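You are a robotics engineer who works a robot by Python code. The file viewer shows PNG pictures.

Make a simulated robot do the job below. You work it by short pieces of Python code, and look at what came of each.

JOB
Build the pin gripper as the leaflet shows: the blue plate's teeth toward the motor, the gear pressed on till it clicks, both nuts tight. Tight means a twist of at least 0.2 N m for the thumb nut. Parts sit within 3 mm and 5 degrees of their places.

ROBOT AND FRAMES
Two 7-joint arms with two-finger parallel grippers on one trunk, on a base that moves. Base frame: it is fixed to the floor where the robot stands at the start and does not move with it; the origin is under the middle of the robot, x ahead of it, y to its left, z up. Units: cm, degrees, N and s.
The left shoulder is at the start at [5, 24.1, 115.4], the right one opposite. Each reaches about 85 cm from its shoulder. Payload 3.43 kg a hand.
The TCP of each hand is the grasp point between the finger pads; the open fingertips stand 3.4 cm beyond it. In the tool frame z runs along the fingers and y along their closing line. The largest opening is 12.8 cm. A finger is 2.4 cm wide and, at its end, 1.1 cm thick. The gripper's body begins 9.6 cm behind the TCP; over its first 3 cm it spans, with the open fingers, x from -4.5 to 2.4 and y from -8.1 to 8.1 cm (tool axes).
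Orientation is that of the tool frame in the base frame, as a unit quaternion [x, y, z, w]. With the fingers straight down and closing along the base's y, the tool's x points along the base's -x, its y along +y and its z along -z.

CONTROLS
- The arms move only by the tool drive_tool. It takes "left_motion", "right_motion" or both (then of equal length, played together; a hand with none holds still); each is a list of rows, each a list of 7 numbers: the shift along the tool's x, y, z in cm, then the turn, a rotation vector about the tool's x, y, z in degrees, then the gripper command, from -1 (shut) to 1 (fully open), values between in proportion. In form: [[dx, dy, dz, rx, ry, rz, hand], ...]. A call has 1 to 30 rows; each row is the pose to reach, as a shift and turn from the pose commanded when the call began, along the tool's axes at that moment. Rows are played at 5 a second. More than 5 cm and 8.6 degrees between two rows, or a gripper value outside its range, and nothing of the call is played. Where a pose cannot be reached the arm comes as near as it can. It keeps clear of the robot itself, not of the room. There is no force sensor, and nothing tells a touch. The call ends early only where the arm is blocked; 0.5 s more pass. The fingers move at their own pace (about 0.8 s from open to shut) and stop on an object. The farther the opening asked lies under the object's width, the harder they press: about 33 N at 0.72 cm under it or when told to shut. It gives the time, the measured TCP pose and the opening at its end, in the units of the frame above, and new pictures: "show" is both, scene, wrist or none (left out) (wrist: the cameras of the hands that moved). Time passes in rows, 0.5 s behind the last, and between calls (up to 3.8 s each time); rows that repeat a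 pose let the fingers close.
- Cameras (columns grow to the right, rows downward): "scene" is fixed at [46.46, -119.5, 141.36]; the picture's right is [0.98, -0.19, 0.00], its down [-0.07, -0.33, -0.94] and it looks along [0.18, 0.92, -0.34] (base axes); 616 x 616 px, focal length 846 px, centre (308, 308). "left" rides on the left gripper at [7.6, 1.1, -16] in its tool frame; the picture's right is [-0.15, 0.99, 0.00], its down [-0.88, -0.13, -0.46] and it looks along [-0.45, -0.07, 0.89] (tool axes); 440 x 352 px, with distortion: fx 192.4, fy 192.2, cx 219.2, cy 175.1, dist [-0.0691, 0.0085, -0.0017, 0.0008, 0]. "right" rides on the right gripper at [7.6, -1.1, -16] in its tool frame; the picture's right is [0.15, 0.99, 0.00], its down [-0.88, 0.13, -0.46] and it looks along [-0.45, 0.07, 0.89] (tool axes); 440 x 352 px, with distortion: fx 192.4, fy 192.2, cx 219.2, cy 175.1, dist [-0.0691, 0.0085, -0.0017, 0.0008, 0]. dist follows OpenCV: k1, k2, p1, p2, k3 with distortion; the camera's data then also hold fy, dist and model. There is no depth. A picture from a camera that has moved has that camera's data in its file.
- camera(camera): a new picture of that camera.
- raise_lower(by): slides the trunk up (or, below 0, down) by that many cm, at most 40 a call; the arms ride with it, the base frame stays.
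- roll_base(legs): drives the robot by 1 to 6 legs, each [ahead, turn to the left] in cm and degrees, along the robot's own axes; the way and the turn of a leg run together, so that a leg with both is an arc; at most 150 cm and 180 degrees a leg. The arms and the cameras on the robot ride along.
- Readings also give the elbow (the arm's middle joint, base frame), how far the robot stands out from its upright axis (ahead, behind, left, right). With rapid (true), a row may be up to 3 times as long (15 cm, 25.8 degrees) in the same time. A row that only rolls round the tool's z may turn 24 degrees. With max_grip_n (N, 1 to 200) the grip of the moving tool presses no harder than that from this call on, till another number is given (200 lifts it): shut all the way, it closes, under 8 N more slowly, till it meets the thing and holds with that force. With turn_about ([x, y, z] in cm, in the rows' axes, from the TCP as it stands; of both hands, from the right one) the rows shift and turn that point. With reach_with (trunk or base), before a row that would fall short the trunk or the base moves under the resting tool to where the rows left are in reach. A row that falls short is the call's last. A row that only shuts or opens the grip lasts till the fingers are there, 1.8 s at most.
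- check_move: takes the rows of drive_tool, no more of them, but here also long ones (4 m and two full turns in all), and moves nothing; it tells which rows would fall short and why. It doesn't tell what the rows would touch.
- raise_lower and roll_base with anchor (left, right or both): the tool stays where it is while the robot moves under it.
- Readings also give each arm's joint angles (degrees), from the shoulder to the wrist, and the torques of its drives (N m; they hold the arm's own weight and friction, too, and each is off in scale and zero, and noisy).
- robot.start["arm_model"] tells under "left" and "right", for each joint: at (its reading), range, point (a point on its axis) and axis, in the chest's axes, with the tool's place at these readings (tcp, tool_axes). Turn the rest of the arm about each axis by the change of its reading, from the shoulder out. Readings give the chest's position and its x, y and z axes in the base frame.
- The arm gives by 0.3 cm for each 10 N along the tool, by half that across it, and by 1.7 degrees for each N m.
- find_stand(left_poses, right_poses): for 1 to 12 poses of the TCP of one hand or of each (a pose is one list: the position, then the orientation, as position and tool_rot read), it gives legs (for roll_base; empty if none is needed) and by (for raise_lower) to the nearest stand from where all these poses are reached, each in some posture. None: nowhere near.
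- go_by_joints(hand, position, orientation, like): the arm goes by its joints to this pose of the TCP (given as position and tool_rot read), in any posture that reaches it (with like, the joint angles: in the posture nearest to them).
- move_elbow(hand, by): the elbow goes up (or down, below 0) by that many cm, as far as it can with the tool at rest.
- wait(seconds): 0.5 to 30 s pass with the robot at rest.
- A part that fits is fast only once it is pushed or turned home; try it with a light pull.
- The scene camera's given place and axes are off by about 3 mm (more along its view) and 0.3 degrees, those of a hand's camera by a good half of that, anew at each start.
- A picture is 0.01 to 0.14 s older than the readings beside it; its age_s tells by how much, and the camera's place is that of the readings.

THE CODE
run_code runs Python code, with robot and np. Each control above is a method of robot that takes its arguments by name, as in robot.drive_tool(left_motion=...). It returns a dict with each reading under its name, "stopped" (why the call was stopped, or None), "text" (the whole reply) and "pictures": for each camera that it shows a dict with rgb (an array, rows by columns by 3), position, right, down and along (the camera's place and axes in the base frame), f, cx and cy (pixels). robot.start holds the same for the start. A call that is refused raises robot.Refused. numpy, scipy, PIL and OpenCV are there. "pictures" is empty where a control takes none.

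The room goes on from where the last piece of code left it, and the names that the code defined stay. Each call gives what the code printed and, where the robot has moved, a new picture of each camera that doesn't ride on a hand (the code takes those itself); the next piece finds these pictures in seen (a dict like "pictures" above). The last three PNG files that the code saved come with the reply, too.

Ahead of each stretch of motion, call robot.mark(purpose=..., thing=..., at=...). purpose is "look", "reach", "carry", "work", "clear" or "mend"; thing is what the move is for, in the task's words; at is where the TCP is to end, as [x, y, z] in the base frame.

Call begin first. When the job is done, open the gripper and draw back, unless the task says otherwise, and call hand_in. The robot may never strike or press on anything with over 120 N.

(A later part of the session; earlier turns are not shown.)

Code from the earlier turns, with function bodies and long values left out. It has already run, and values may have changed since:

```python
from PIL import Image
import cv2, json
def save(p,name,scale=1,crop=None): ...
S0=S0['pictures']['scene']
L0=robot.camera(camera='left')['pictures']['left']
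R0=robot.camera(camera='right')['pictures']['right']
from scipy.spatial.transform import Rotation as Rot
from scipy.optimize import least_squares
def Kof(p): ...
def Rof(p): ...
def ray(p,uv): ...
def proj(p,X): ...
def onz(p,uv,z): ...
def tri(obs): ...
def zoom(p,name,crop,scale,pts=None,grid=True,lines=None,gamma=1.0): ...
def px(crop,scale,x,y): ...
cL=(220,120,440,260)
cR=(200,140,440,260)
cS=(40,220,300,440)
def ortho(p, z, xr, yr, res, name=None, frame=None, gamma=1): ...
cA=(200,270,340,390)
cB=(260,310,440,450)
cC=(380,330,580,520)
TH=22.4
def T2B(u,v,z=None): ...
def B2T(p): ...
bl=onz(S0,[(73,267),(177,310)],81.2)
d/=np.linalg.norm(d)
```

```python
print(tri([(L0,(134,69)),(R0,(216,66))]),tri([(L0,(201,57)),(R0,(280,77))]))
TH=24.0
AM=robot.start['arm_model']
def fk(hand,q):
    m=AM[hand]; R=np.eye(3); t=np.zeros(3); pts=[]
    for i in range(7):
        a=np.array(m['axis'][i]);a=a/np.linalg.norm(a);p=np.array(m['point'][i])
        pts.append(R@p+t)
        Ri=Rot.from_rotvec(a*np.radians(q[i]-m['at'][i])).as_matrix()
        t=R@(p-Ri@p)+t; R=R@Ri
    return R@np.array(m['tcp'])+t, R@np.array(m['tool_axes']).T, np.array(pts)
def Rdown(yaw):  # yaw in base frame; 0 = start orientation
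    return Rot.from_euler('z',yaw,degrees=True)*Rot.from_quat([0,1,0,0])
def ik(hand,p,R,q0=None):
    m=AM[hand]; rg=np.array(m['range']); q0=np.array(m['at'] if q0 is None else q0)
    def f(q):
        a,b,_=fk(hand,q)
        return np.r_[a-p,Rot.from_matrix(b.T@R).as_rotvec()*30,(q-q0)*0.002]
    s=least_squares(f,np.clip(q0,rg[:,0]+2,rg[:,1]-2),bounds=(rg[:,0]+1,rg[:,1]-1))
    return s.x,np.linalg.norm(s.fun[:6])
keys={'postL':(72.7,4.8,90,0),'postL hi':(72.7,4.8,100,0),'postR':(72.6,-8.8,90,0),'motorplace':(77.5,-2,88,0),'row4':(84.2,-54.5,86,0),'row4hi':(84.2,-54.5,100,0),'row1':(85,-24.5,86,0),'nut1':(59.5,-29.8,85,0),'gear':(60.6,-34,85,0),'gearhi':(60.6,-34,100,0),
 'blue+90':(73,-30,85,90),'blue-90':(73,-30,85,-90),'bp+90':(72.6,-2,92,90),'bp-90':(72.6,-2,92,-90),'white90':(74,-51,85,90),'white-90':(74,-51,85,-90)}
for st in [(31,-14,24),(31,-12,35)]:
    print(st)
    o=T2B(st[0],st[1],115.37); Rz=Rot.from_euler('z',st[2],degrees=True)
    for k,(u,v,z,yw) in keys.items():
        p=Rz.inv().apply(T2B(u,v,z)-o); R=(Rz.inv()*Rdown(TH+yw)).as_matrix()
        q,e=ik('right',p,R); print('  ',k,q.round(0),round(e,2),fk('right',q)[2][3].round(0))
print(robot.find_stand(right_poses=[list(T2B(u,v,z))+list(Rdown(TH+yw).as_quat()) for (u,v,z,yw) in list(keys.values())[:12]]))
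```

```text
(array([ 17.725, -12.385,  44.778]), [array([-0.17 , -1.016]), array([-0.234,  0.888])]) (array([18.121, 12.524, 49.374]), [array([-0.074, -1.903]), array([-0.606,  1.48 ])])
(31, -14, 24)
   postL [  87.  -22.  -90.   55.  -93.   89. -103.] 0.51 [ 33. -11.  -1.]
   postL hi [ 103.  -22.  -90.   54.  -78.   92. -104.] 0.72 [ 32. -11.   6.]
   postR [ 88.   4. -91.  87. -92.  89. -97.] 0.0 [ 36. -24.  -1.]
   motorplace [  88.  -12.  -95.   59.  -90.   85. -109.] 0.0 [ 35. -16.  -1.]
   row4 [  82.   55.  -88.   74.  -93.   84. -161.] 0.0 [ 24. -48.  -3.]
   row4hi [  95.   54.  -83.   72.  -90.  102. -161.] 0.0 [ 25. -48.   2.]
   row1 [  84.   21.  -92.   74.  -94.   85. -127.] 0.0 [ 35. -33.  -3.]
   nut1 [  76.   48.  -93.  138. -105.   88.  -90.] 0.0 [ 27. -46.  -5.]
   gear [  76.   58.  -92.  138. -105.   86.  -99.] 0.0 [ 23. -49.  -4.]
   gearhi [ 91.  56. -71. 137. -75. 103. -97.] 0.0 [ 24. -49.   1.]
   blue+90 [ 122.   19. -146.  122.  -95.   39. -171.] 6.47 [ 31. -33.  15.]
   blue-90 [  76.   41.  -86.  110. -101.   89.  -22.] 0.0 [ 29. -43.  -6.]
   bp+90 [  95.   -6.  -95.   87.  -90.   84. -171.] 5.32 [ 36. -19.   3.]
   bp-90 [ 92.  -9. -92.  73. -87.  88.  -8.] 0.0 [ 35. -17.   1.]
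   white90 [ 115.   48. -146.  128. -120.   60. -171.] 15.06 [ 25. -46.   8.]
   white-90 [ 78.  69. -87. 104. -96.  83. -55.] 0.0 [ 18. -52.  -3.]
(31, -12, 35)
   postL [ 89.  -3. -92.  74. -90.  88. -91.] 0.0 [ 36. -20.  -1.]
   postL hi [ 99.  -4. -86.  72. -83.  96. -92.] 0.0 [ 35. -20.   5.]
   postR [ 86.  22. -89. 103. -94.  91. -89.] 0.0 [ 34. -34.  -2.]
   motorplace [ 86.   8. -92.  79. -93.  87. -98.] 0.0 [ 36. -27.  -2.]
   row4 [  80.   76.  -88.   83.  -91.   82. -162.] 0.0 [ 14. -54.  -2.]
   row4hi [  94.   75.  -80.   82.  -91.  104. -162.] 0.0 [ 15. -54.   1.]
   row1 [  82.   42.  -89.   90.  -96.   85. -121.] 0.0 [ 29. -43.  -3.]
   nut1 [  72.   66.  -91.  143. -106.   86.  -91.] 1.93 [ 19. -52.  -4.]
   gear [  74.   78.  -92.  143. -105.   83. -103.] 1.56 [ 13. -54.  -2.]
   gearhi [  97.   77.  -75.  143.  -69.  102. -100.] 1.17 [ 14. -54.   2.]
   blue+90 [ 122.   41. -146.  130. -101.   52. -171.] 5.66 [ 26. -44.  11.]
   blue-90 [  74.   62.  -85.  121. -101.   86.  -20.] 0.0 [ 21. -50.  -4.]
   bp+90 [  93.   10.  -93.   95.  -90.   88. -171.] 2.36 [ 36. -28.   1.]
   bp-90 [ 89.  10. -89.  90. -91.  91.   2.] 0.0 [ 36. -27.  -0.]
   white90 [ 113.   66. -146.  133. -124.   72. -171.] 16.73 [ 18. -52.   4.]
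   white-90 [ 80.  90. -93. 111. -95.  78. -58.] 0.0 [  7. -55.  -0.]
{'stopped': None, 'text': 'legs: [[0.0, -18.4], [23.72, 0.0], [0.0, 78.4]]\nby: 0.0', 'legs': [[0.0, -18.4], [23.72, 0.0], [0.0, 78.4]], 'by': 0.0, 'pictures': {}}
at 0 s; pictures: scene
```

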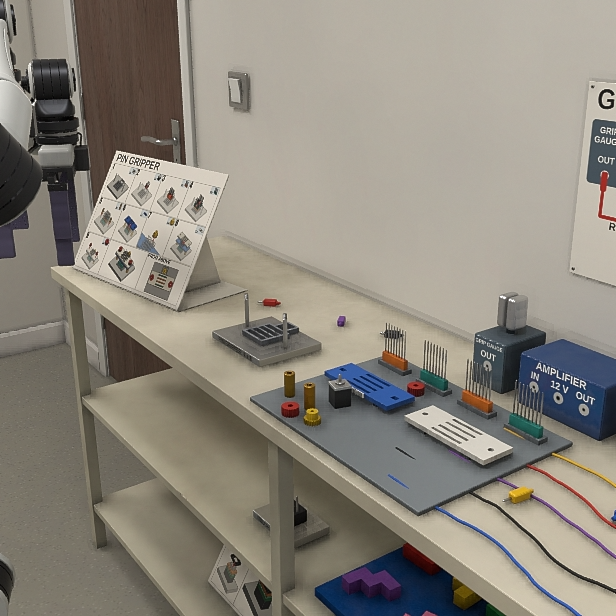

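```python
keys['blue+90']=(73,-30,85,-270); 
for st in [(30.5,-6,26),(30.5,-9,26),(31,-8,24)]:
    print(st)
    o=T2B(st[0],st[1],115.37); Rz=Rot.from_euler('z',st[2],degrees=True)
    for k,(u,v,z,yw) in keys.items():
        if k in('bp+90','white90'): continue
        p=Rz.inv().apply(T2B(u,v,z)-o); R=(Rz.inv()*Rdown(TH+yw)).as_matrix()
        q0=np.array([85,30,-90,95,-92,88,-110-yw]); 
        q,e=ik('right',p,R,q0); print('  ',k,q.round(0),round(e,2),fk('right',q)[2][3].round(0))
```

```text
(30.5, -6, 26)
   postL [ 87.  -4. -90.  77. -93.  90. -97.] 0.0 [ 36. -20.  -1.]
   postL hi [ 97.  -5. -84.  75. -84.  97. -98.] 0.0 [ 35. -20.   4.]
   postR [ 87.  21. -90. 101. -93.  90. -98.] 0.0 [ 35. -33.  -2.]
   motorplace [  86.    6.  -91.   78.  -94.   88. -106.] 0.0 [ 36. -26.  -2.]
   row4 [  85.   61.  -94.   67.  -90.   81. -171.] 1.09 [ 22. -50.  -1.]
   row4hi [ 100.   61.  -90.   66.  -90.   99. -171.] 1.3 [ 22. -50.   3.]
   row1 [  84.   35.  -91.   80.  -94.   85. -133.] 0.0 [ 31. -40.  -3.]
   nut1 [  79.   70.  -96.  141. -105.   83. -106.] 0.0 [ 17. -53.  -3.]
   gear [  80.   78.  -96.  138. -103.   81. -117.] 0.0 [ 13. -54.  -2.]
   gearhi [  97.   77.  -78.  137.  -74.  102. -116.] 0.0 [ 14. -54.   2.]
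   blue+90 [ 82.  57. -93. 112. -98.  83. 148.] 0.0 [ 23. -49.  -3.]
   blue-90 [ 82.  57. -93. 112. -98.  83. -32.] 0.0 [ 23. -49.  -3.]
   bp-90 [ 89.   9. -89.  91. -91.  91.  -6.] 0.0 [ 36. -27.  -0.]
   white-90 [ 82.  78. -92.  96. -93.  80. -69.] 0.0 [ 13. -54.  -1.]
(30.5, -9, 26)
   postL [ 87. -10. -90.  69. -93.  90. -99.] 0.0 [ 35. -17.  -1.]
   postL hi [ 98. -11. -84.  67. -85.  97. -99.] 0.0 [ 35. -16.   4.]
   postR [ 87.  16. -90.  97. -93.  90. -97.] 0.0 [ 35. -31.  -2.]
   motorplace [  86.    1.  -91.   72.  -94.   88. -106.] 0.0 [ 36. -22.  -2.]
   row4 [  83.   59.  -90.   68.  -91.   83. -169.] 0.0 [ 22. -50.  -2.]
   row4hi [  97.   59.  -86.   67.  -91.  101. -170.] 0.0 [ 23. -50.   2.]
   row1 [  84.   31.  -91.   79.  -94.   85. -130.] 0.0 [ 32. -38.  -3.]
   nut1 [  79.   63.  -96.  141. -105.   84.  -99.] 0.0 [ 21. -51.  -3.]
   gear [  80.   72.  -96.  139. -104.   82. -110.] 0.0 [ 16. -53.  -2.]
   gearhi [  98.   71.  -78.  138.  -74.  101. -109.] 0.0 [ 17. -53.   2.]
   blue+90 [ 82.  52. -93. 112. -98.  83. 153.] 0.0 [ 25. -47.  -3.]
   blue-90 [ 82.  52. -93. 112. -98.  83. -28.] 0.0 [ 25. -47.  -3.]
   bp-90 [ 89.   3. -89.  85. -91.  91.  -6.] 0.0 [ 36. -24.  -0.]
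   white-90 [ 82.  76. -92. 100. -94.  80. -64.] 0.0 [ 14. -54.  -1.]
(31, -8, 24)
   postL [ 87. -10. -90.  71. -93.  90. -99.] 0.0 [ 35. -17.  -1.]
   postL hi [  98.  -11.  -84.   68.  -85.   97. -100.] 0.0 [ 35. -16.   4.]
   postR [ 87.  15. -90.  97. -93.  90. -98.] 0.0 [ 35. -30.  -2.]
   motorplace [  85.   -0.  -91.   73.  -94.   88. -107.] 0.0 [ 36. -22.  -2.]
   row4 [  84.   57.  -92.   66.  -90.   83. -171.] 0.09 [ 23. -49.  -2.]
   row4hi [  98.   56.  -87.   65.  -90.  100. -171.] 0.22 [ 24. -49.   3.]
   row1 [  84.   29.  -91.   78.  -94.   85. -131.] 0.0 [ 33. -38.  -3.]
   nut1 [  79.   62.  -96.  140. -105.   84. -101.] 0.0 [ 21. -51.  -3.]
   gear [  80.   71.  -96.  138. -104.   82. -112.] 0.0 [ 17. -53.  -2.]
   gearhi [  98.   70.  -78.  137.  -74.  101. -111.] 0.0 [ 17. -53.   2.]
   blue+90 [ 82.  51. -93. 111. -98.  83. 151.] 0.0 [ 26. -47.  -3.]
   blue-90 [ 82.  51. -93. 111. -98.  83. -29.] 0.0 [ 26. -47.  -3.]
   bp-90 [ 89.   3. -89.  86. -91.  91.  -7.] 0.0 [ 36. -24.  -0.]
   white-90 [ 82.  74. -92.  98. -94.  80. -66.] 0.0 [ 15. -53.  -2.]
at 0 s; pictures: none, as the robot has not moved
```

```python
LOG=[]
def show(r,hand='right'):
    p=np.array(r[hand+'_position']);R=Rot.from_quat(r[hand+'_tool_rot'])
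    e=(R*Rdown(TH).inv()).as_euler('ZYX',degrees=True)
    print('t',r['time'],'stopped',r['stopped'],hand,'T',B2T(p),'yaw/pitch/roll',e.round(2),'w',r[hand+'_gripper_width'],'q',r[hand+'_joint angles'],'tq',r[hand+'_joint torques'],'chest',r['chest position'])
robot.mark(purpose='reach',thing='motor and the parts on the bench',at=[63.5,6,115.2])
r=robot.roll_base(legs=[[23.6,0],[10.08,25]])
print(r['text']);last=r
L1=robot.camera(camera='left')['pictures']['left']
R1=robot.camera(camera='right')['pictures']['right']
S1=r['pictures']['scene']
zoom(L1,'a.png',(0,0,440,260),3); zoom(R1,'b.png',(0,0,440,260),3)
```

```text
time: 7.0
left_position: [57.21, 27.87, 105.85]
left_tool_rot: [-0.168, 0.986, -0.001, 0.0]
left_gripper_width: 12.77
left_joint angles: [96.0, 43.5, -67.0, 122.9, -70.6, 109.9, -96.1]
left_joint torques: [15.29, -0.76, 5.1, -1.5, 0.0, 0.12, -0.07]
left_elbow: [43.47, 52.17, 118.73]
right_position: [61.44, 1.96, 115.09]
right_tool_rot: [-0.167, 0.986, 0.0, -0.001]
right_gripper_width: 12.81
right_joint angles: [109.9, 26.8, -62.8, 114.0, -56.5, 113.2, -81.3]
right_joint torques: [10.28, 0.04, 4.84, -3.08, -0.01, 0.0, -0.01]
right_elbow: [72.49, -23.07, 125.94]
trunk travel left (down, up): [-32.5, 7.6]
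robot x, y, heading: [31.13, 1.13, 19.1]
stands out: [38.0, 28.0, 50.9, 43.2]
chest position: [30.92, 1.27, 115.36]
chest axes: [[0.9449, 0.3274, 0.0], [-0.3274, 0.9449, 0.0], [0.0, 0.0, 1.0]]
stopped in leg 2: the robot was blocked (the scanner: something stands in the base's way); the commanded pose is now the measured one
at 7 s; pictures: scene, a.png, b.png
```

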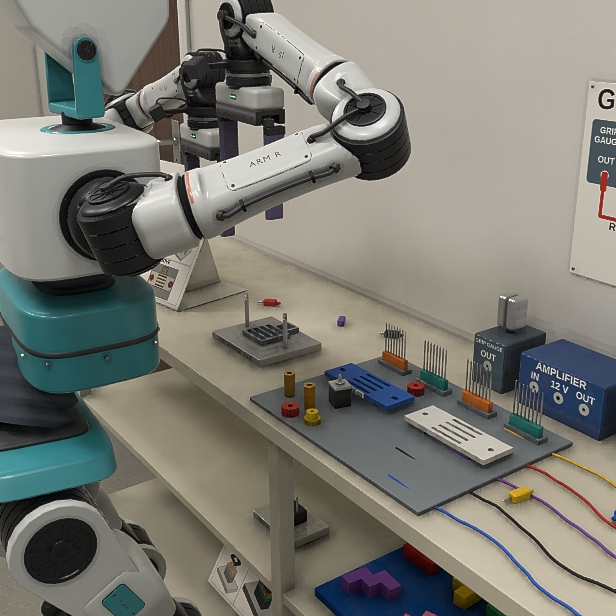

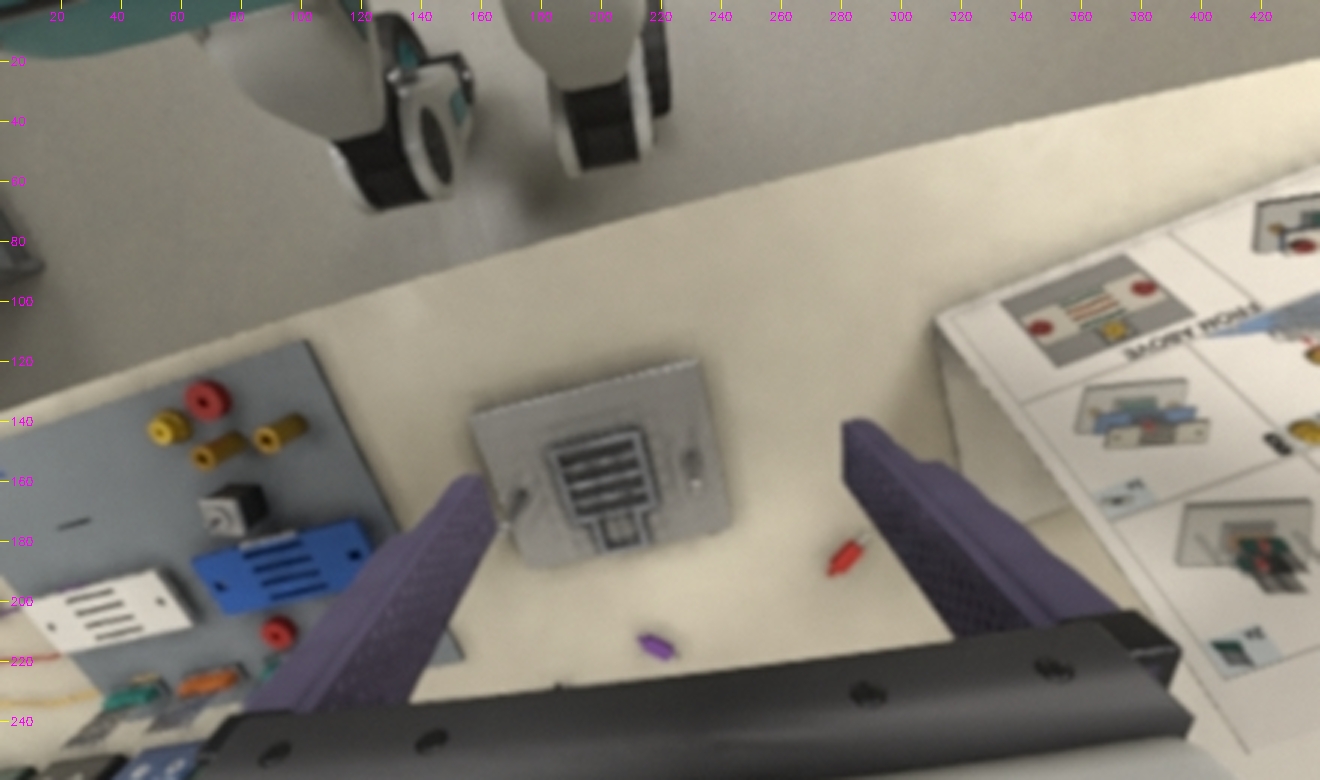

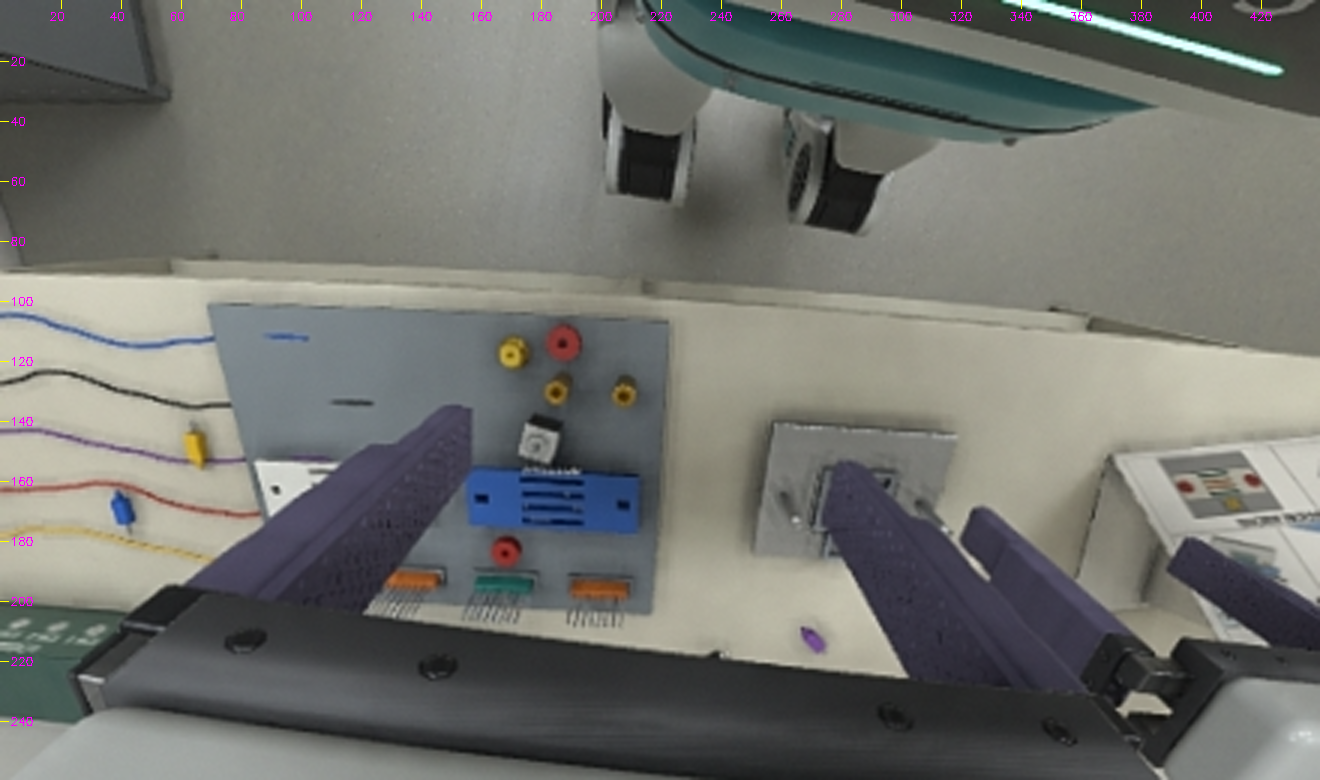

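```python
zoom(L1,'a.png',(150,110,260,200),11); zoom(R1,'b.png',(240,125,330,200),11); zoom(R1,'c.png',(145,100,230,215),10)
```

```text
at 7 s; pictures: a.png, b.png, c.png
```

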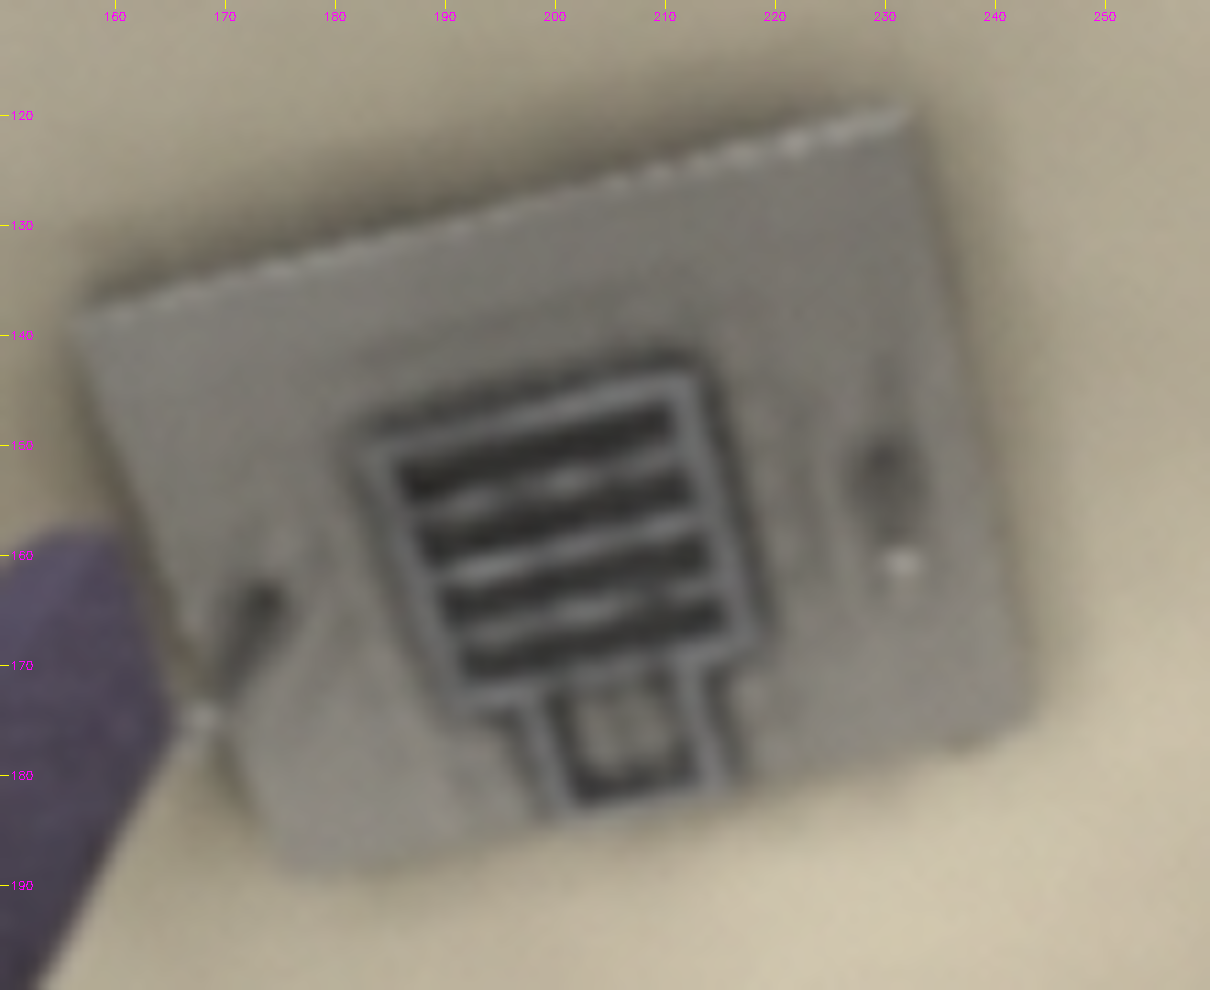

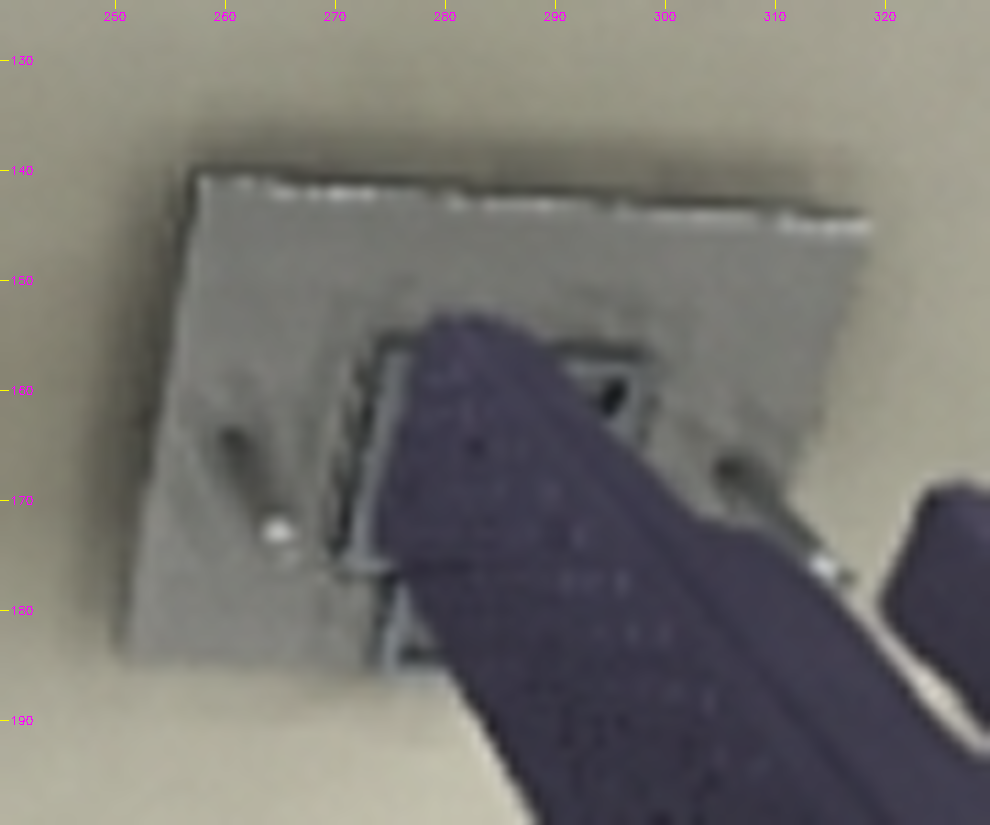

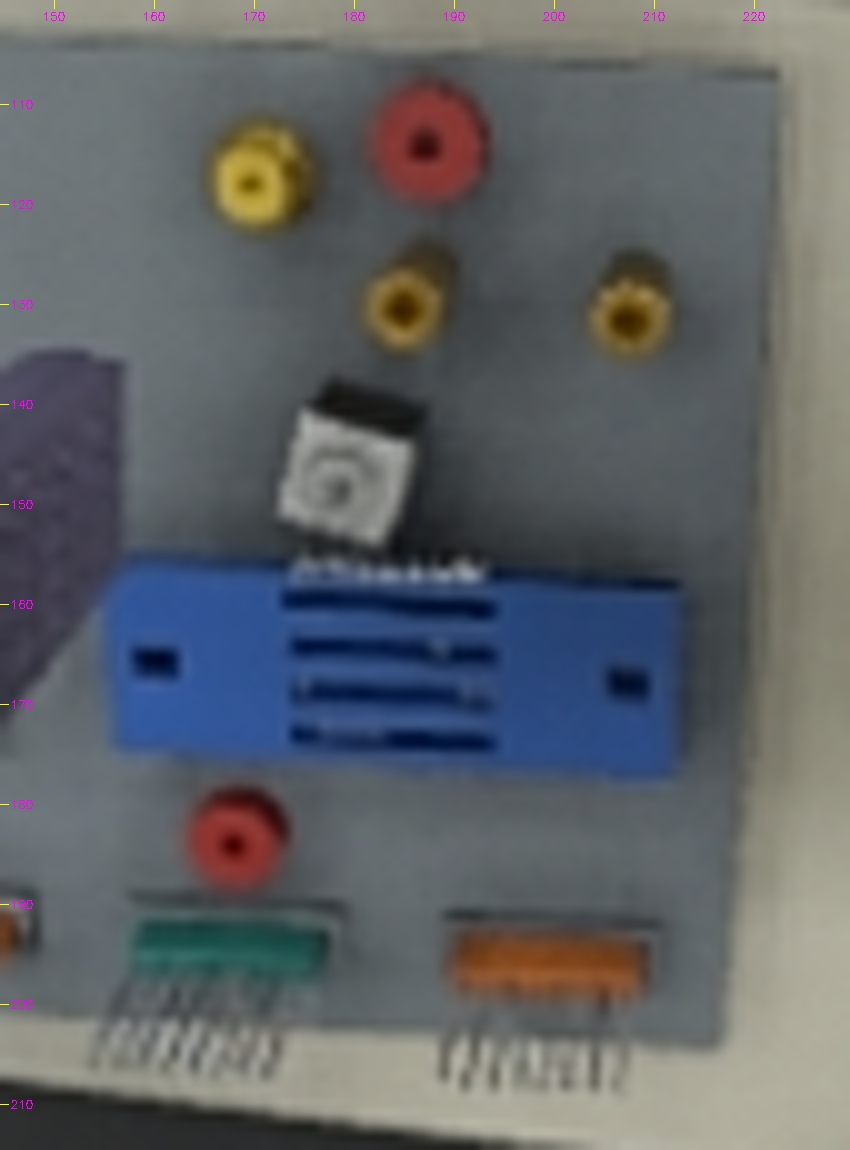

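```python
zoom(L1,'a.png',(0,105,135,245),8)
im=L1['rgb'][50:260,300:440][::-1,::-1]
save(im,'b.png',5)
```

```text
at 7 s; pictures: a.png, b.png
```

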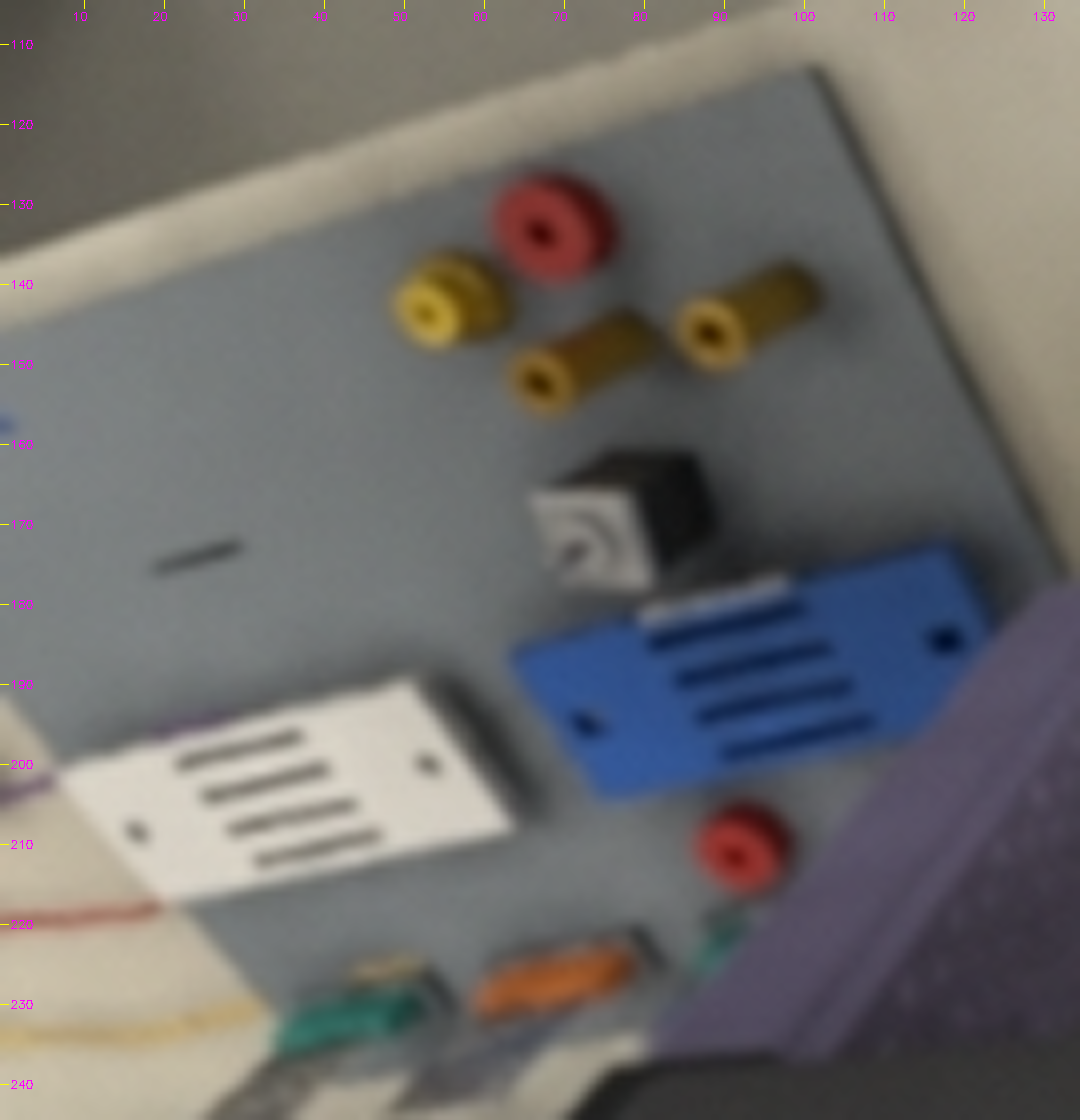

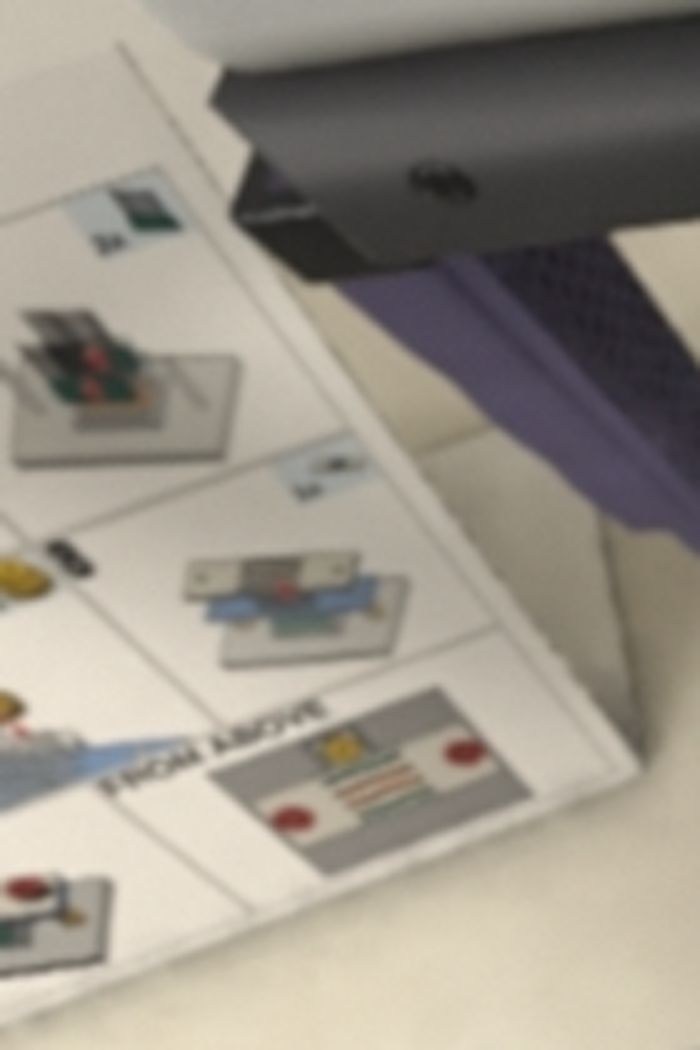

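```python
PICS={'S0':(S0,'S'),'L1':(L1,'L'),'R1':(R1,'R')}
OBS=[]  # (pic,name,uv,sigma)
def addobs(pic,crop,scale,d,sig=0.4):
    for k,v in d.items(): OBS.append((pic,k,px(crop,scale,*v),sig))
addobs('S0',cA,8,dict(c1=(100,497),c2=(478,720),c3=(972,585),c4=(572,372)),0.5)
addobs('S0',cB,7,dict(sp1=(206,440),sp2=(345,524),nut1=(212,668),gear=(366,708),shaft=(558,450),nut2=(1092,526),bL=(580,416),bR=(943,614)))
addobs('S0',cC,6,dict(wL=(269,501),wR=(665,717)))
addobs('S0',cS,5,dict(mat=(1051,891)),0.7)
addobs('L1',(150,110),11,dict(c1=(912,112),c2=(72,322),c3=(275,875),c4=(1037,722)),0.7)
addobs('R1',(240,125),11,dict(c2=(197,176),c1=(874,222),c3=(122,657)),0.6)
addobs('R1',(145,100),10,dict(gear=(251,183),nut1=(425,146),sp2=(403,308),sp1=(628,320),shaft=(337,490),bR=(155,662),bL=(628,684),nut2=(233,845),mat=(780,72)),0.3)
addobs('L1',(0,105),8,dict(gear=(425,314),nut1=(541,233),sp2=(539,382),sp1=(709,332),shaft=(570,555),bR=(587,724),bL=(945,640),nut2=(736,856),wL=(428,765),wR=(136,832),mat=(810,66)),0.4)
OBS.append(('R1','wR',np.array([91.5,163]),0.6))
CAL={'S':np.zeros(6),'L':np.zeros(6),'R':np.zeros(6)}
def corr(p,c):
    R=Rof(p); q=dict(p)
    q['position']=np.array(p['position'])+c[:3]@R
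    R2=Rot.from_rotvec(np.radians(c[3:])).as_matrix().T@R
    q['right'],q['down'],q['along']=R2
    return q
def BA(verbose=True):
    names=sorted({o[1] for o in OBS}); names=[n for n in names if sum(o[1]==n for o in OBS)>=2]
    X0=np.array([tri([(corr(PICS[o[0]][0],CAL[PICS[o[0]][1]]),o[2]) for o in OBS if o[1]==n])[0] for n in names])
    pn=[k for k in PICS if PICS[k][1]!='S']
    sg={'S':np.array([.3,.3,.6,.3,.3,.3]),'L':np.array([.17,.17,.25,.2,.2,.2]),'R':np.array([.17,.17,.25,.2,.2,.2])}
    sp=np.array([.04,.04,.04,.08,.08,.08])
    def unpack(x):
        c={'S':x[:6],'L':x[6:12],'R':x[12:18]}
        pp={k:x[18+6*i:24+6*i] for i,k in enumerate(pn)}
        return c,pp,x[18+6*len(pn):].reshape(-1,3)
    def f(x):
        c,pp,X=unpack(x); res=[]
        for k,(p,cam) in PICS.items():
            q=corr(p,c[cam]+pp.get(k,0)); ob=[o for o in OBS if o[0]==k and o[1] in names]
            if not ob: continue
            uv=proj(q,X[[names.index(o[1]) for o in ob]])
            res.append(((uv-np.array([o[2] for o in ob]))/np.array([o[3] for o in ob])[:,None]).ravel())
        res+= [c[k]/sg[k] for k in 'SLR']+[pp[k]/sp for k in pn]
        return np.concatenate(res)
    x0=np.r_[CAL['S'],CAL['L'],CAL['R'],np.zeros(6*len(pn)),X0.ravel()]
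    s=least_squares(f,x0,loss='soft_l1',f_scale=1.5)
    c,pp,X=unpack(s.x); CAL.update({k:v.copy() for k,v in c.items()})
    cov=np.linalg.inv(s.jac.T@s.jac); sd=np.sqrt(np.diag(cov))
    if verbose:
        print('rms',np.sqrt(np.mean(s.fun**2)))
        for i,k in enumerate('SLR'): print(k,c[k],sd[6*i:6*i+6])
        for k in pn: print(k,pp[k])
        for i,n in enumerate(names): print(n,B2T(X[i]),sd[18+6*len(pn)+3*i:][:3])
    return dict(zip(names,X)),pp
PT,PP=BA()
```

```text
rms 0.5420735388845541
S [ 0.004  0.184  0.098 -0.559 -0.186  0.116] [0.265 0.318 0.565 0.168 0.124 0.231]
L [-0.009 -0.062 -0.255  0.012 -0.094  0.171] [0.158 0.155 0.235 0.174 0.18  0.158]
R [-0.01   0.095  0.116 -0.101 -0.06  -0.092] [0.15  0.16  0.221 0.182 0.167 0.162]
L1 [-0.    -0.003 -0.005  0.002 -0.014  0.024]
R1 [-0.001  0.005  0.003 -0.015 -0.009 -0.014]
bL [ 72.505 -25.446  82.302] [0.233 0.193 0.341]
bR [ 72.612 -38.637  82.361] [0.242 0.21  0.324]
c1 [64.26   4.667 81.051] [0.218 0.261 0.439]
c2 [ 64.237 -12.381  81.397] [0.218 0.213 0.375]
c3 [ 77.371 -12.567  81.489] [0.255 0.236 0.39 ]
c4 [77.561  4.635 81.273] [0.263 0.321 0.454]
gear [ 59.308 -35.254  82.576] [0.205 0.21  0.312]
mat [ 56.209 -22.331  80.401] [0.198 0.194 0.346]
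nut1 [ 58.224 -30.977  82.078] [0.201 0.203 0.319]
nut2 [ 78.591 -36.846  82.126] [0.261 0.21  0.334]
shaft [ 66.266 -32.645  85.638] [0.224 0.208 0.329]
sp1 [ 61.62  -25.684  84.657] [0.201 0.189 0.319]
sp2 [ 61.658 -31.145  84.668] [0.204 0.198 0.311]
wL [ 72.833 -45.264  82.347] [0.25  0.231 0.323]
wR [ 72.975 -58.461  82.351] [0.267 0.255 0.32 ]
at 7 s; pictures: none, as the robot has not moved
```

```python
def C(p,cam): return corr(p,CAL[cam])
S=C(S0,'S')
for n,uv in [('o1 top L',px(cC,6,20,128)),('o1 top R',px(cC,6,155,180)),('g1 L',px(cC,6,252,240)),('g1 R',px(cC,6,398,296)),('o2 L',px(cC,6,503,364)),('o2 R',px(cC,6,664,428)),('g2 L',px(cC,6,788,503)),('g2 R',px(cC,6,962,578))]:
    print(n,B2T(onz(S,uv,82.9)[0]))
print(B2T(onz(C(R1,'R'),[px((145,100),10,452,975),px((145,100),10,643,982),px((145,100),10,133,955),px((145,100),10,322,962)],82.9)))
keys={'postL':(70.9,2.7,90,0),'postL hi':(70.9,2.7,99,0),'postL-90':(70.9,2.7,90,-90),'postR':(70.9,-10.5,90,0),'motorplace':(75.5,-3.9,88,0),'row4':(82.5,-56,85,0),'row4hi':(82.5,-56,96,0),'nut1':(58.2,-31,84,0),'nut1hi':(58.2,-31,98,0),'gear':(59.3,-35.2,84,0),
 'blue':(72.5,-30,85,-270),'bp-90':(70.9,-2,92,-90),'white-90':(73,-52,85,-90)}
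for st in [(28.9,-11.6,19.1),(28.9,-11.6,27)]:
    print(st)
    o=T2B(st[0],st[1],115.37); Rz=Rot.from_euler('z',st[2],degrees=True)
    for k,(u,v,z,yw) in keys.items():
        p=Rz.inv().apply(T2B(u,v,z)-o); R=(Rz.inv()*Rdown(TH+yw)).as_matrix()
        q0=np.array([85,30,-90,95,-92,88,-110-yw]); 
        q,e=ik('right',p,R,q0); print('  ',k,q.round(0),round(e,2),fk('right',q)[2][3].round(0))
def pose_of(r,hand='right'): return np.array(r[hand+'_position']),Rot.from_quat(r[hand+'_tool_rot'])
def rowto(p0,R0,p,R,g): return list(R0.inv().apply(p-p0))+list(np.degrees((R0.inv()*R).as_rotvec()))+[g]
p0,R0_=pose_of(last)
for k in ['postL','postL hi','postL-90','row4','row4hi','nut1','white-90']:
    u,v,z,yw=keys[k]
    print(k,robot.check_move(right_motion=[rowto(p0,R0_,T2B(u,v,z),Rdown(TH+yw),1)])['text'])
```

```text
o1 top L [ 81.986 -24.551  82.9  ]
o1 top R [ 82.714 -29.628  82.9  ]
g1 L [ 82.194 -34.257  82.9  ]
g1 R [ 82.947 -39.222  82.9  ]
o2 L [ 82.276 -43.844  82.9  ]
o2 R [ 82.967 -48.87   82.9  ]
g2 L [ 82.432 -53.513  82.9  ]
g2 R [ 82.904 -58.577  82.9  ]
[[ 82.15  -30.35   82.9  ]
 [ 82.034 -24.636  82.9  ]
 [ 82.077 -39.92   82.9  ]
 [ 81.942 -34.235  82.9  ]]
(28.9, -11.6, 19.1)
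   postL [  87.  -21.  -90.   59.  -93.   89. -105.] 0.0 [ 33. -11.  -1.]
   postL hi [  97.  -21.  -84.   57.  -86.   97. -106.] 0.0 [ 33. -11.   4.]
   postL-90 [ 87. -21. -90.  59. -93.  89. -15.] 0.0 [ 33. -11.  -1.]
   postR [  87.    5.  -90.   88.  -93.   90. -102.] 0.0 [ 36. -25.  -2.]
   motorplace [  85.  -11.  -91.   62.  -94.   88. -112.] 0.0 [ 35. -16.  -2.]
   row4 [  83.   46.  -90.   60.  -92.   83. -171.] 0.0 [ 28. -45.  -3.]
   row4hi [  93.   46.  -87.   61.  -90.   95. -170.] 0.0 [ 28. -45.   1.]
   nut1 [  79.   49.  -96.  133. -105.   84. -100.] 0.0 [ 26. -46.  -4.]
   nut1hi [ 96.  49. -82. 134. -78.  96. -99.] 0.0 [ 27. -46.   2.]
   gear [  80.   57.  -96.  132. -104.   83. -109.] 0.0 [ 23. -49.  -4.]
   blue [ 83.  36. -93. 102. -97.  84. 151.] 0.0 [ 31. -41.  -3.]
   bp-90 [ 89. -11. -89.  72. -91.  91. -13.] 0.0 [ 35. -16.  -0.]
   white-90 [ 82.  62. -92.  94. -94.  82. -63.] 0.0 [ 21. -51.  -2.]
(28.9, -11.6, 27)
   postL [ 87.  -9. -90.  70. -93.  90. -98.] 0.0 [ 35. -17.  -1.]
   postL hi [ 97. -10. -84.  68. -86.  97. -98.] 0.0 [ 35. -17.   4.]
   postL-90 [ 87.  -9. -90.  70. -93.  90.  -8.] 0.0 [ 35. -17.  -1.]
   postR [ 87.  15. -90.  97. -93.  90. -96.] 0.0 [ 35. -30.  -2.]
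   motorplace [  85.    1.  -91.   73.  -94.   88. -105.] 0.0 [ 36. -23.  -2.]
   row4 [  82.   61.  -90.   71.  -91.   82. -167.] 0.0 [ 22. -50.  -2.]
   row4hi [  93.   62.  -86.   72.  -91.   96. -167.] 0.0 [ 21. -50.   1.]
   nut1 [  78.   60.  -97.  140. -107.   84.  -96.] 0.0 [ 22. -50.  -4.]
   nut1hi [ 96.  60. -81. 141. -77.  97. -95.] 0.0 [ 22. -50.   2.]
   gear [  78.   69.  -97.  139. -106.   82. -106.] 0.0 [ 17. -52.  -3.]
   blue [ 82.  48. -93. 110. -98.  84. 155.] 0.0 [ 27. -46.  -3.]
   bp-90 [ 89.  -0. -89.  81. -91.  91.  -6.] 0.0 [ 36. -22.  -0.]
   white-90 [ 82.  76. -92. 101. -94.  80. -61.] 0.0 [ 14. -54.  -1.]
postL right hand would fall short: row 1 (row 1: the arm would meet the other arm; short by 16.2 cm and 2.0 degrees; no clear posture reaches the last pose from here; it does with the tool turned by [5.0, 14.0, 0.0] degrees about the base axes; with reach_with the robot looks for a place from which the rows are in reach)
postL hi right hand would fall short: row 1 (row 1: the arm would meet the other arm; short by 8.2 cm and 1.0 degrees; no clear posture reaches the last pose from here; it does with the tool turned by [5.0, 14.0, 0.0] degrees about the base axes; with reach_with the robot looks for a place from which the rows are in reach)
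postL-90 right hand would fall short: row 1 (row 1: the arm would meet the other arm; short by 16.1 cm and 35.0 degrees; no clear posture reaches the last pose from here; it does with the tool turned by [5.0, 14.0, 0.0] degrees about the base axes; with reach_with the robot looks for a place from which the rows are in reach)
row4 every row is in reach
row4hi every row is in reach
nut1 every row is in reach
white-90 every row is in reach
at 7 s; pictures: scene
```

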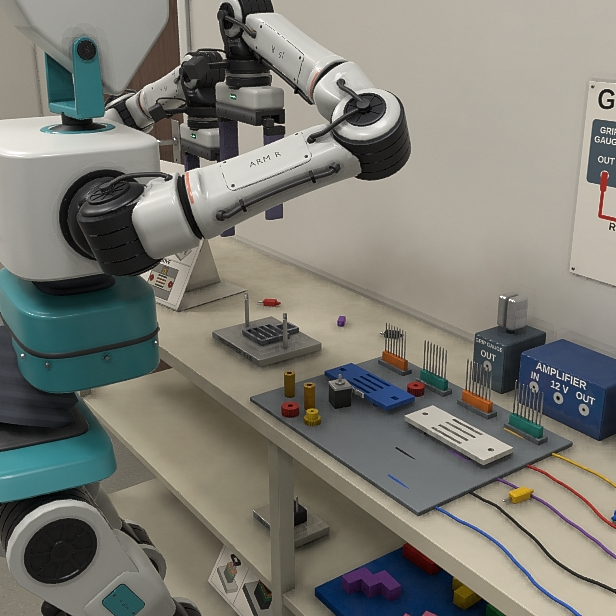

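```python
def RT(yaw=0,pitch=0,roll=0):
    # orientation in the bench frame; pitch<0 swings the fingertips forward
    return Rot.from_euler('z',TH,degrees=True)*Rot.from_euler('ZYX',[yaw,pitch,roll],degrees=True)*Rot.from_quat([0,1,0,0])
def eulT(R):
    return (Rot.from_euler('z',-TH,degrees=True)*R*Rot.from_quat([0,1,0,0]).inv()).as_euler('ZYX',degrees=True)
def state(r,hand):
    p,R=pose_of(r,hand); return np.r_[B2T(p),eulT(R)]
CMD={h:state(last,h) for h in('left','right')}
GR={'left':1.0,'right':1.0}
def gw(w): return float(np.clip(w/12.8*2-1,-1,1))
def show(r,hand='right'):
    s=state(r,hand); d=s-CMD[hand]; d[3]=(d[3]+180)%360-180
    print('t',r['time'],'stopped',r['stopped'],'|',hand,s.round(2),'meas-cmd',d.round(2),'w',r[hand+'_gripper_width'])
    print('   q',r[hand+'_joint angles'],'tq',r[hand+'_joint torques'],'chest',r['chest position'])
def plan(hand,wps,rad=3.0,vs=3.6,ws=7.0,ramp=3,nmin=2):
    W=[CMD[hand].copy()]
    for w in wps:
        w=list(w); W.append(np.array(w+list(W[-1][len(w):]),float))
    dense=[W[0]]
    for i in range(1,len(W)):
        a,b=W[i-1],W[i]
        if i<len(W)-1:
            c=W[i+1]; rr=rad[i-1] if hasattr(rad,'__len__') else rad
            la=max(np.linalg.norm((b-a)[:3]),1e-6); lc=max(np.linalg.norm((c-b)[:3]),1e-6)
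            fa=min(rr/la,0.5 if i>1 else 0.9); fc=min(rr/lc,0.5 if i<len(W)-2 else 0.9)
            s=b+(a-b)*fa; e=b+(c-b)*fc; st=dense[-1]
            dense+=[st+(s-st)*t for t in np.linspace(0,1,30)[1:]]
            dense+=[(1-t)**2*s+2*t*(1-t)*b+t*t*e for t in np.linspace(0,1,30)[1:]]
        else:
            st=dense[-1]; dense+=[st+(b-st)*t for t in np.linspace(0,1,30)[1:]]
    D=np.array(dense); d=np.diff(D,axis=0)
    cost=np.maximum(np.linalg.norm(d[:,:3],axis=1)/vs,np.linalg.norm(d[:,3:],axis=1)/ws)+1e-9
    s=np.r_[0,np.cumsum(cost)]; L=s[-1]
    n=nmin
    while True:
        k=np.arange(n); sp=np.minimum(1,np.minimum((k+1)/(ramp+0.0),(n-k)/(ramp+0.5)))
        if sp.sum()>=L: break
        n+=1
    t=np.cumsum(sp)/sp.sum()*L
    return np.array([[np.interp(x,s,D[:,j]) for j in range(6)] for x in t])
def mkrows(hand,P,g):
    c=CMD[hand]; p0=T2B(*c[:3]); R0=RT(*c[3:])
    return [[float(x) for x in rowto(p0,R0,T2B(*w[:3]),RT(*w[3:]),gi)] for w,gi in zip(P,g)]
def play(hand,P,g=None,pic=True,quiet=False,**kw):
    global last
    P=np.array(P,float)
    if g is None: g=GR[hand]
    if np.isscalar(g): g=[g]*len(P)
    i=0; ncalls=int(np.ceil(len(P)/30)); per=int(np.ceil(len(P)/ncalls))
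    while i<len(P):
        Q=P[i:i+per]; gg=g[i:i+per]
        r=robot.drive_tool(**{hand+'_motion':mkrows(hand,Q,gg)},**kw); last=r
        CMD[hand]=Q[-1].copy(); GR[hand]=gg[-1]; i+=per
        LOG.append((hand,CMD[hand].copy(),r))
        if r['stopped'] or 'short' in r['text']:
            print(r['text'])
            if 'commanded pose is now the measured' in r['text']:
                s=state(r,hand); s[3]+=360*round((CMD[hand][3]-s[3])/360); CMD[hand]=s
            break
    if not quiet: show(r,hand)
    return r
def gramp(hand,n,g1,a=0,b=0.7):
    t=np.clip((np.arange(1,n+1)/n-a)/(b-a),0,1); return list(GR[hand]+(g1-GR[hand])*t)
def go(hand,wps,g=None,ga=0,gb=0.7,check=False,kw={},**k):
    P=plan(hand,wps,**k)
    gg=[GR[hand]]*len(P) if g is None else gramp(hand,len(P),g,ga,gb)
    if check:
        st=int(np.ceil(len(P)/30)); idx=list(range(len(P)-1,-1,-st))[::-1]
        print(len(P),'rows;',robot.check_move(**{hand+'_motion':mkrows(hand,P[idx],[gg[i] for i in idx])})['text']); return P
    return play(hand,P,gg,**kw)
print(CMD)
P=go('left',[(59,37,106,10,-42,0)],g=-1,check=True)
```

```text
{'left': array([ 63.6  ,   2.191, 105.85 ,  -4.661,   0.019,  -0.113]), 'right': array([ 56.925, -23.199, 115.09 ,  -4.774,   0.113,   0.019])}
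13 rows; left hand would fall short: row 7, 8, 9, 10, 11 (row 7: joint 4 at its end (1 is at the shoulder); short by 2.8 cm and 4.0 degrees; another posture of the arm reaches the last pose; with reach_with the robot looks for a place from which the rows are in reach)
at 7 s; pictures: scene
```

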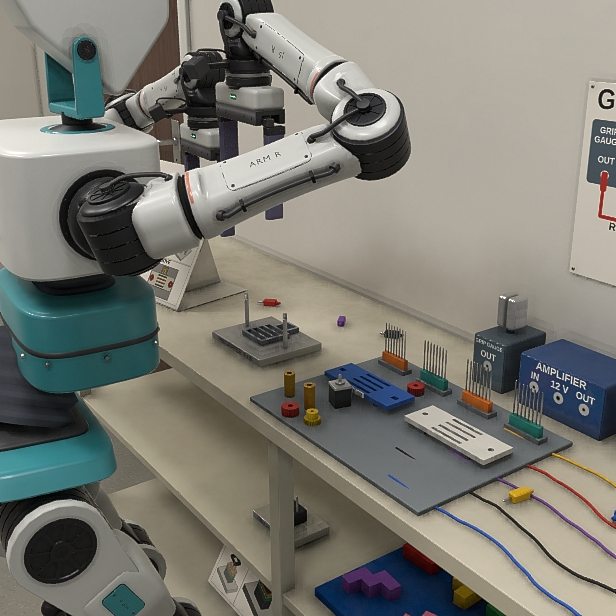

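```python
P=go('left',[(63,24,106,3,-12,0),(58.5,39,106,10,-42,0)],g=-1,rad=8,check=True)
def campose(hand,s):
    R=RT(*s[3:]); p=T2B(*s[:3]); y=1.1 if hand=='left' else -1.1; sg=1 if hand=='left' else -1
    q=dict(L1); q['position']=p+R.apply([7.6,y,-16]); q['right']=R.apply([-0.148*sg,0.989,0]); q['down']=R.apply([-0.88,-0.13*sg,-0.456]); q['along']=R.apply([-0.451,-0.067*sg,0.89]); return q
leaf=np.array([T2B(*x) for x in [(64,21,80),(56,63,80),(70,65,106.5),(78,23.5,106.5)]])
print(proj(campose('left',P[-1]),leaf))
```

```text
13 rows; every row is in reach
[[ 95.8    47.841]
 [359.05   -1.742]
 [370.344 189.503]
 [128.013 220.165]]
at 7 s; pictures: scene
```

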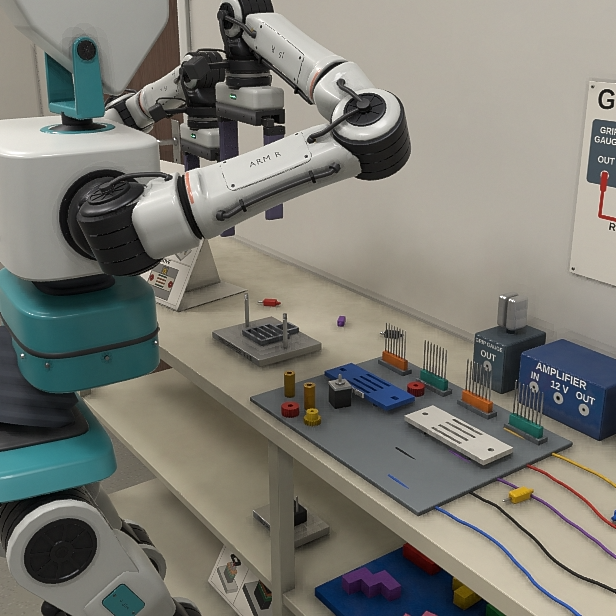

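```python
robot.mark(purpose='look',thing='leaflet',at=list(T2B(58.5,39,106)))
r=go('left',[(63,24,106,3,-12,0),(58.5,39,106,10,-41,0)],g=-1,rad=8)
L2=robot.camera(camera='left')['pictures']['left']
save(L2['rgb'][0:240,70:400][::-1,::-1],'a.png',4)
p0,R0_=pose_of(last)
for k in ['postL','postL hi','postL-90','motorplace']:
    u,v,z,yw=keys[k]
    print(k,robot.check_move(right_motion=[rowto(p0,R0_,T2B(u,v,z),Rdown(TH+yw),1)])['text'])
```

```text
t 10.0 stopped None | left [ 58.55  39.02 106.18   9.77 -41.11  -0.  ] meas-cmd [ 0.05  0.02  0.18 -0.23 -0.11 -0.  ] w 0.01
   q [113.7, 136.9, -76.5, 135.7, -89.8, 83.0, -168.0] tq [-3.38, -4.06, 4.74, -0.54, -0.28, -0.51, -0.03] chest [30.91, 1.26, 115.34]
postL right hand would fall short: row 1 (row 1: the arm would meet the robot's body; short by 1.5 cm and 0.0 degrees; no clear posture reaches the last pose from here; it does with the tool turned by [5.0, 14.0, 0.0] degrees about the base axes; with reach_with the robot looks for a place from which the rows are in reach)
postL hi right hand would fall short: row 1 (row 1: the arm would meet the robot's body; short by 1.7 cm and 0.0 degrees; no clear posture reaches the last pose from here; it does with the tool turned by [5.0, 14.0, 0.0] degrees about the base axes; with reach_with the robot looks for a place from which the rows are in reach)
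postL-90 right hand would fall short: row 1 (row 1: the arm would meet the robot's body; short by 1.9 cm and 4.0 degrees; no clear posture reaches the last pose from here; it does with the tool turned by [5.0, 14.0, 0.0] degrees about the base axes; with reach_with the robot looks for a place from which the rows are in reach)
motorplace every row is in reach
at 10 s; pictures: scene, a.png
```

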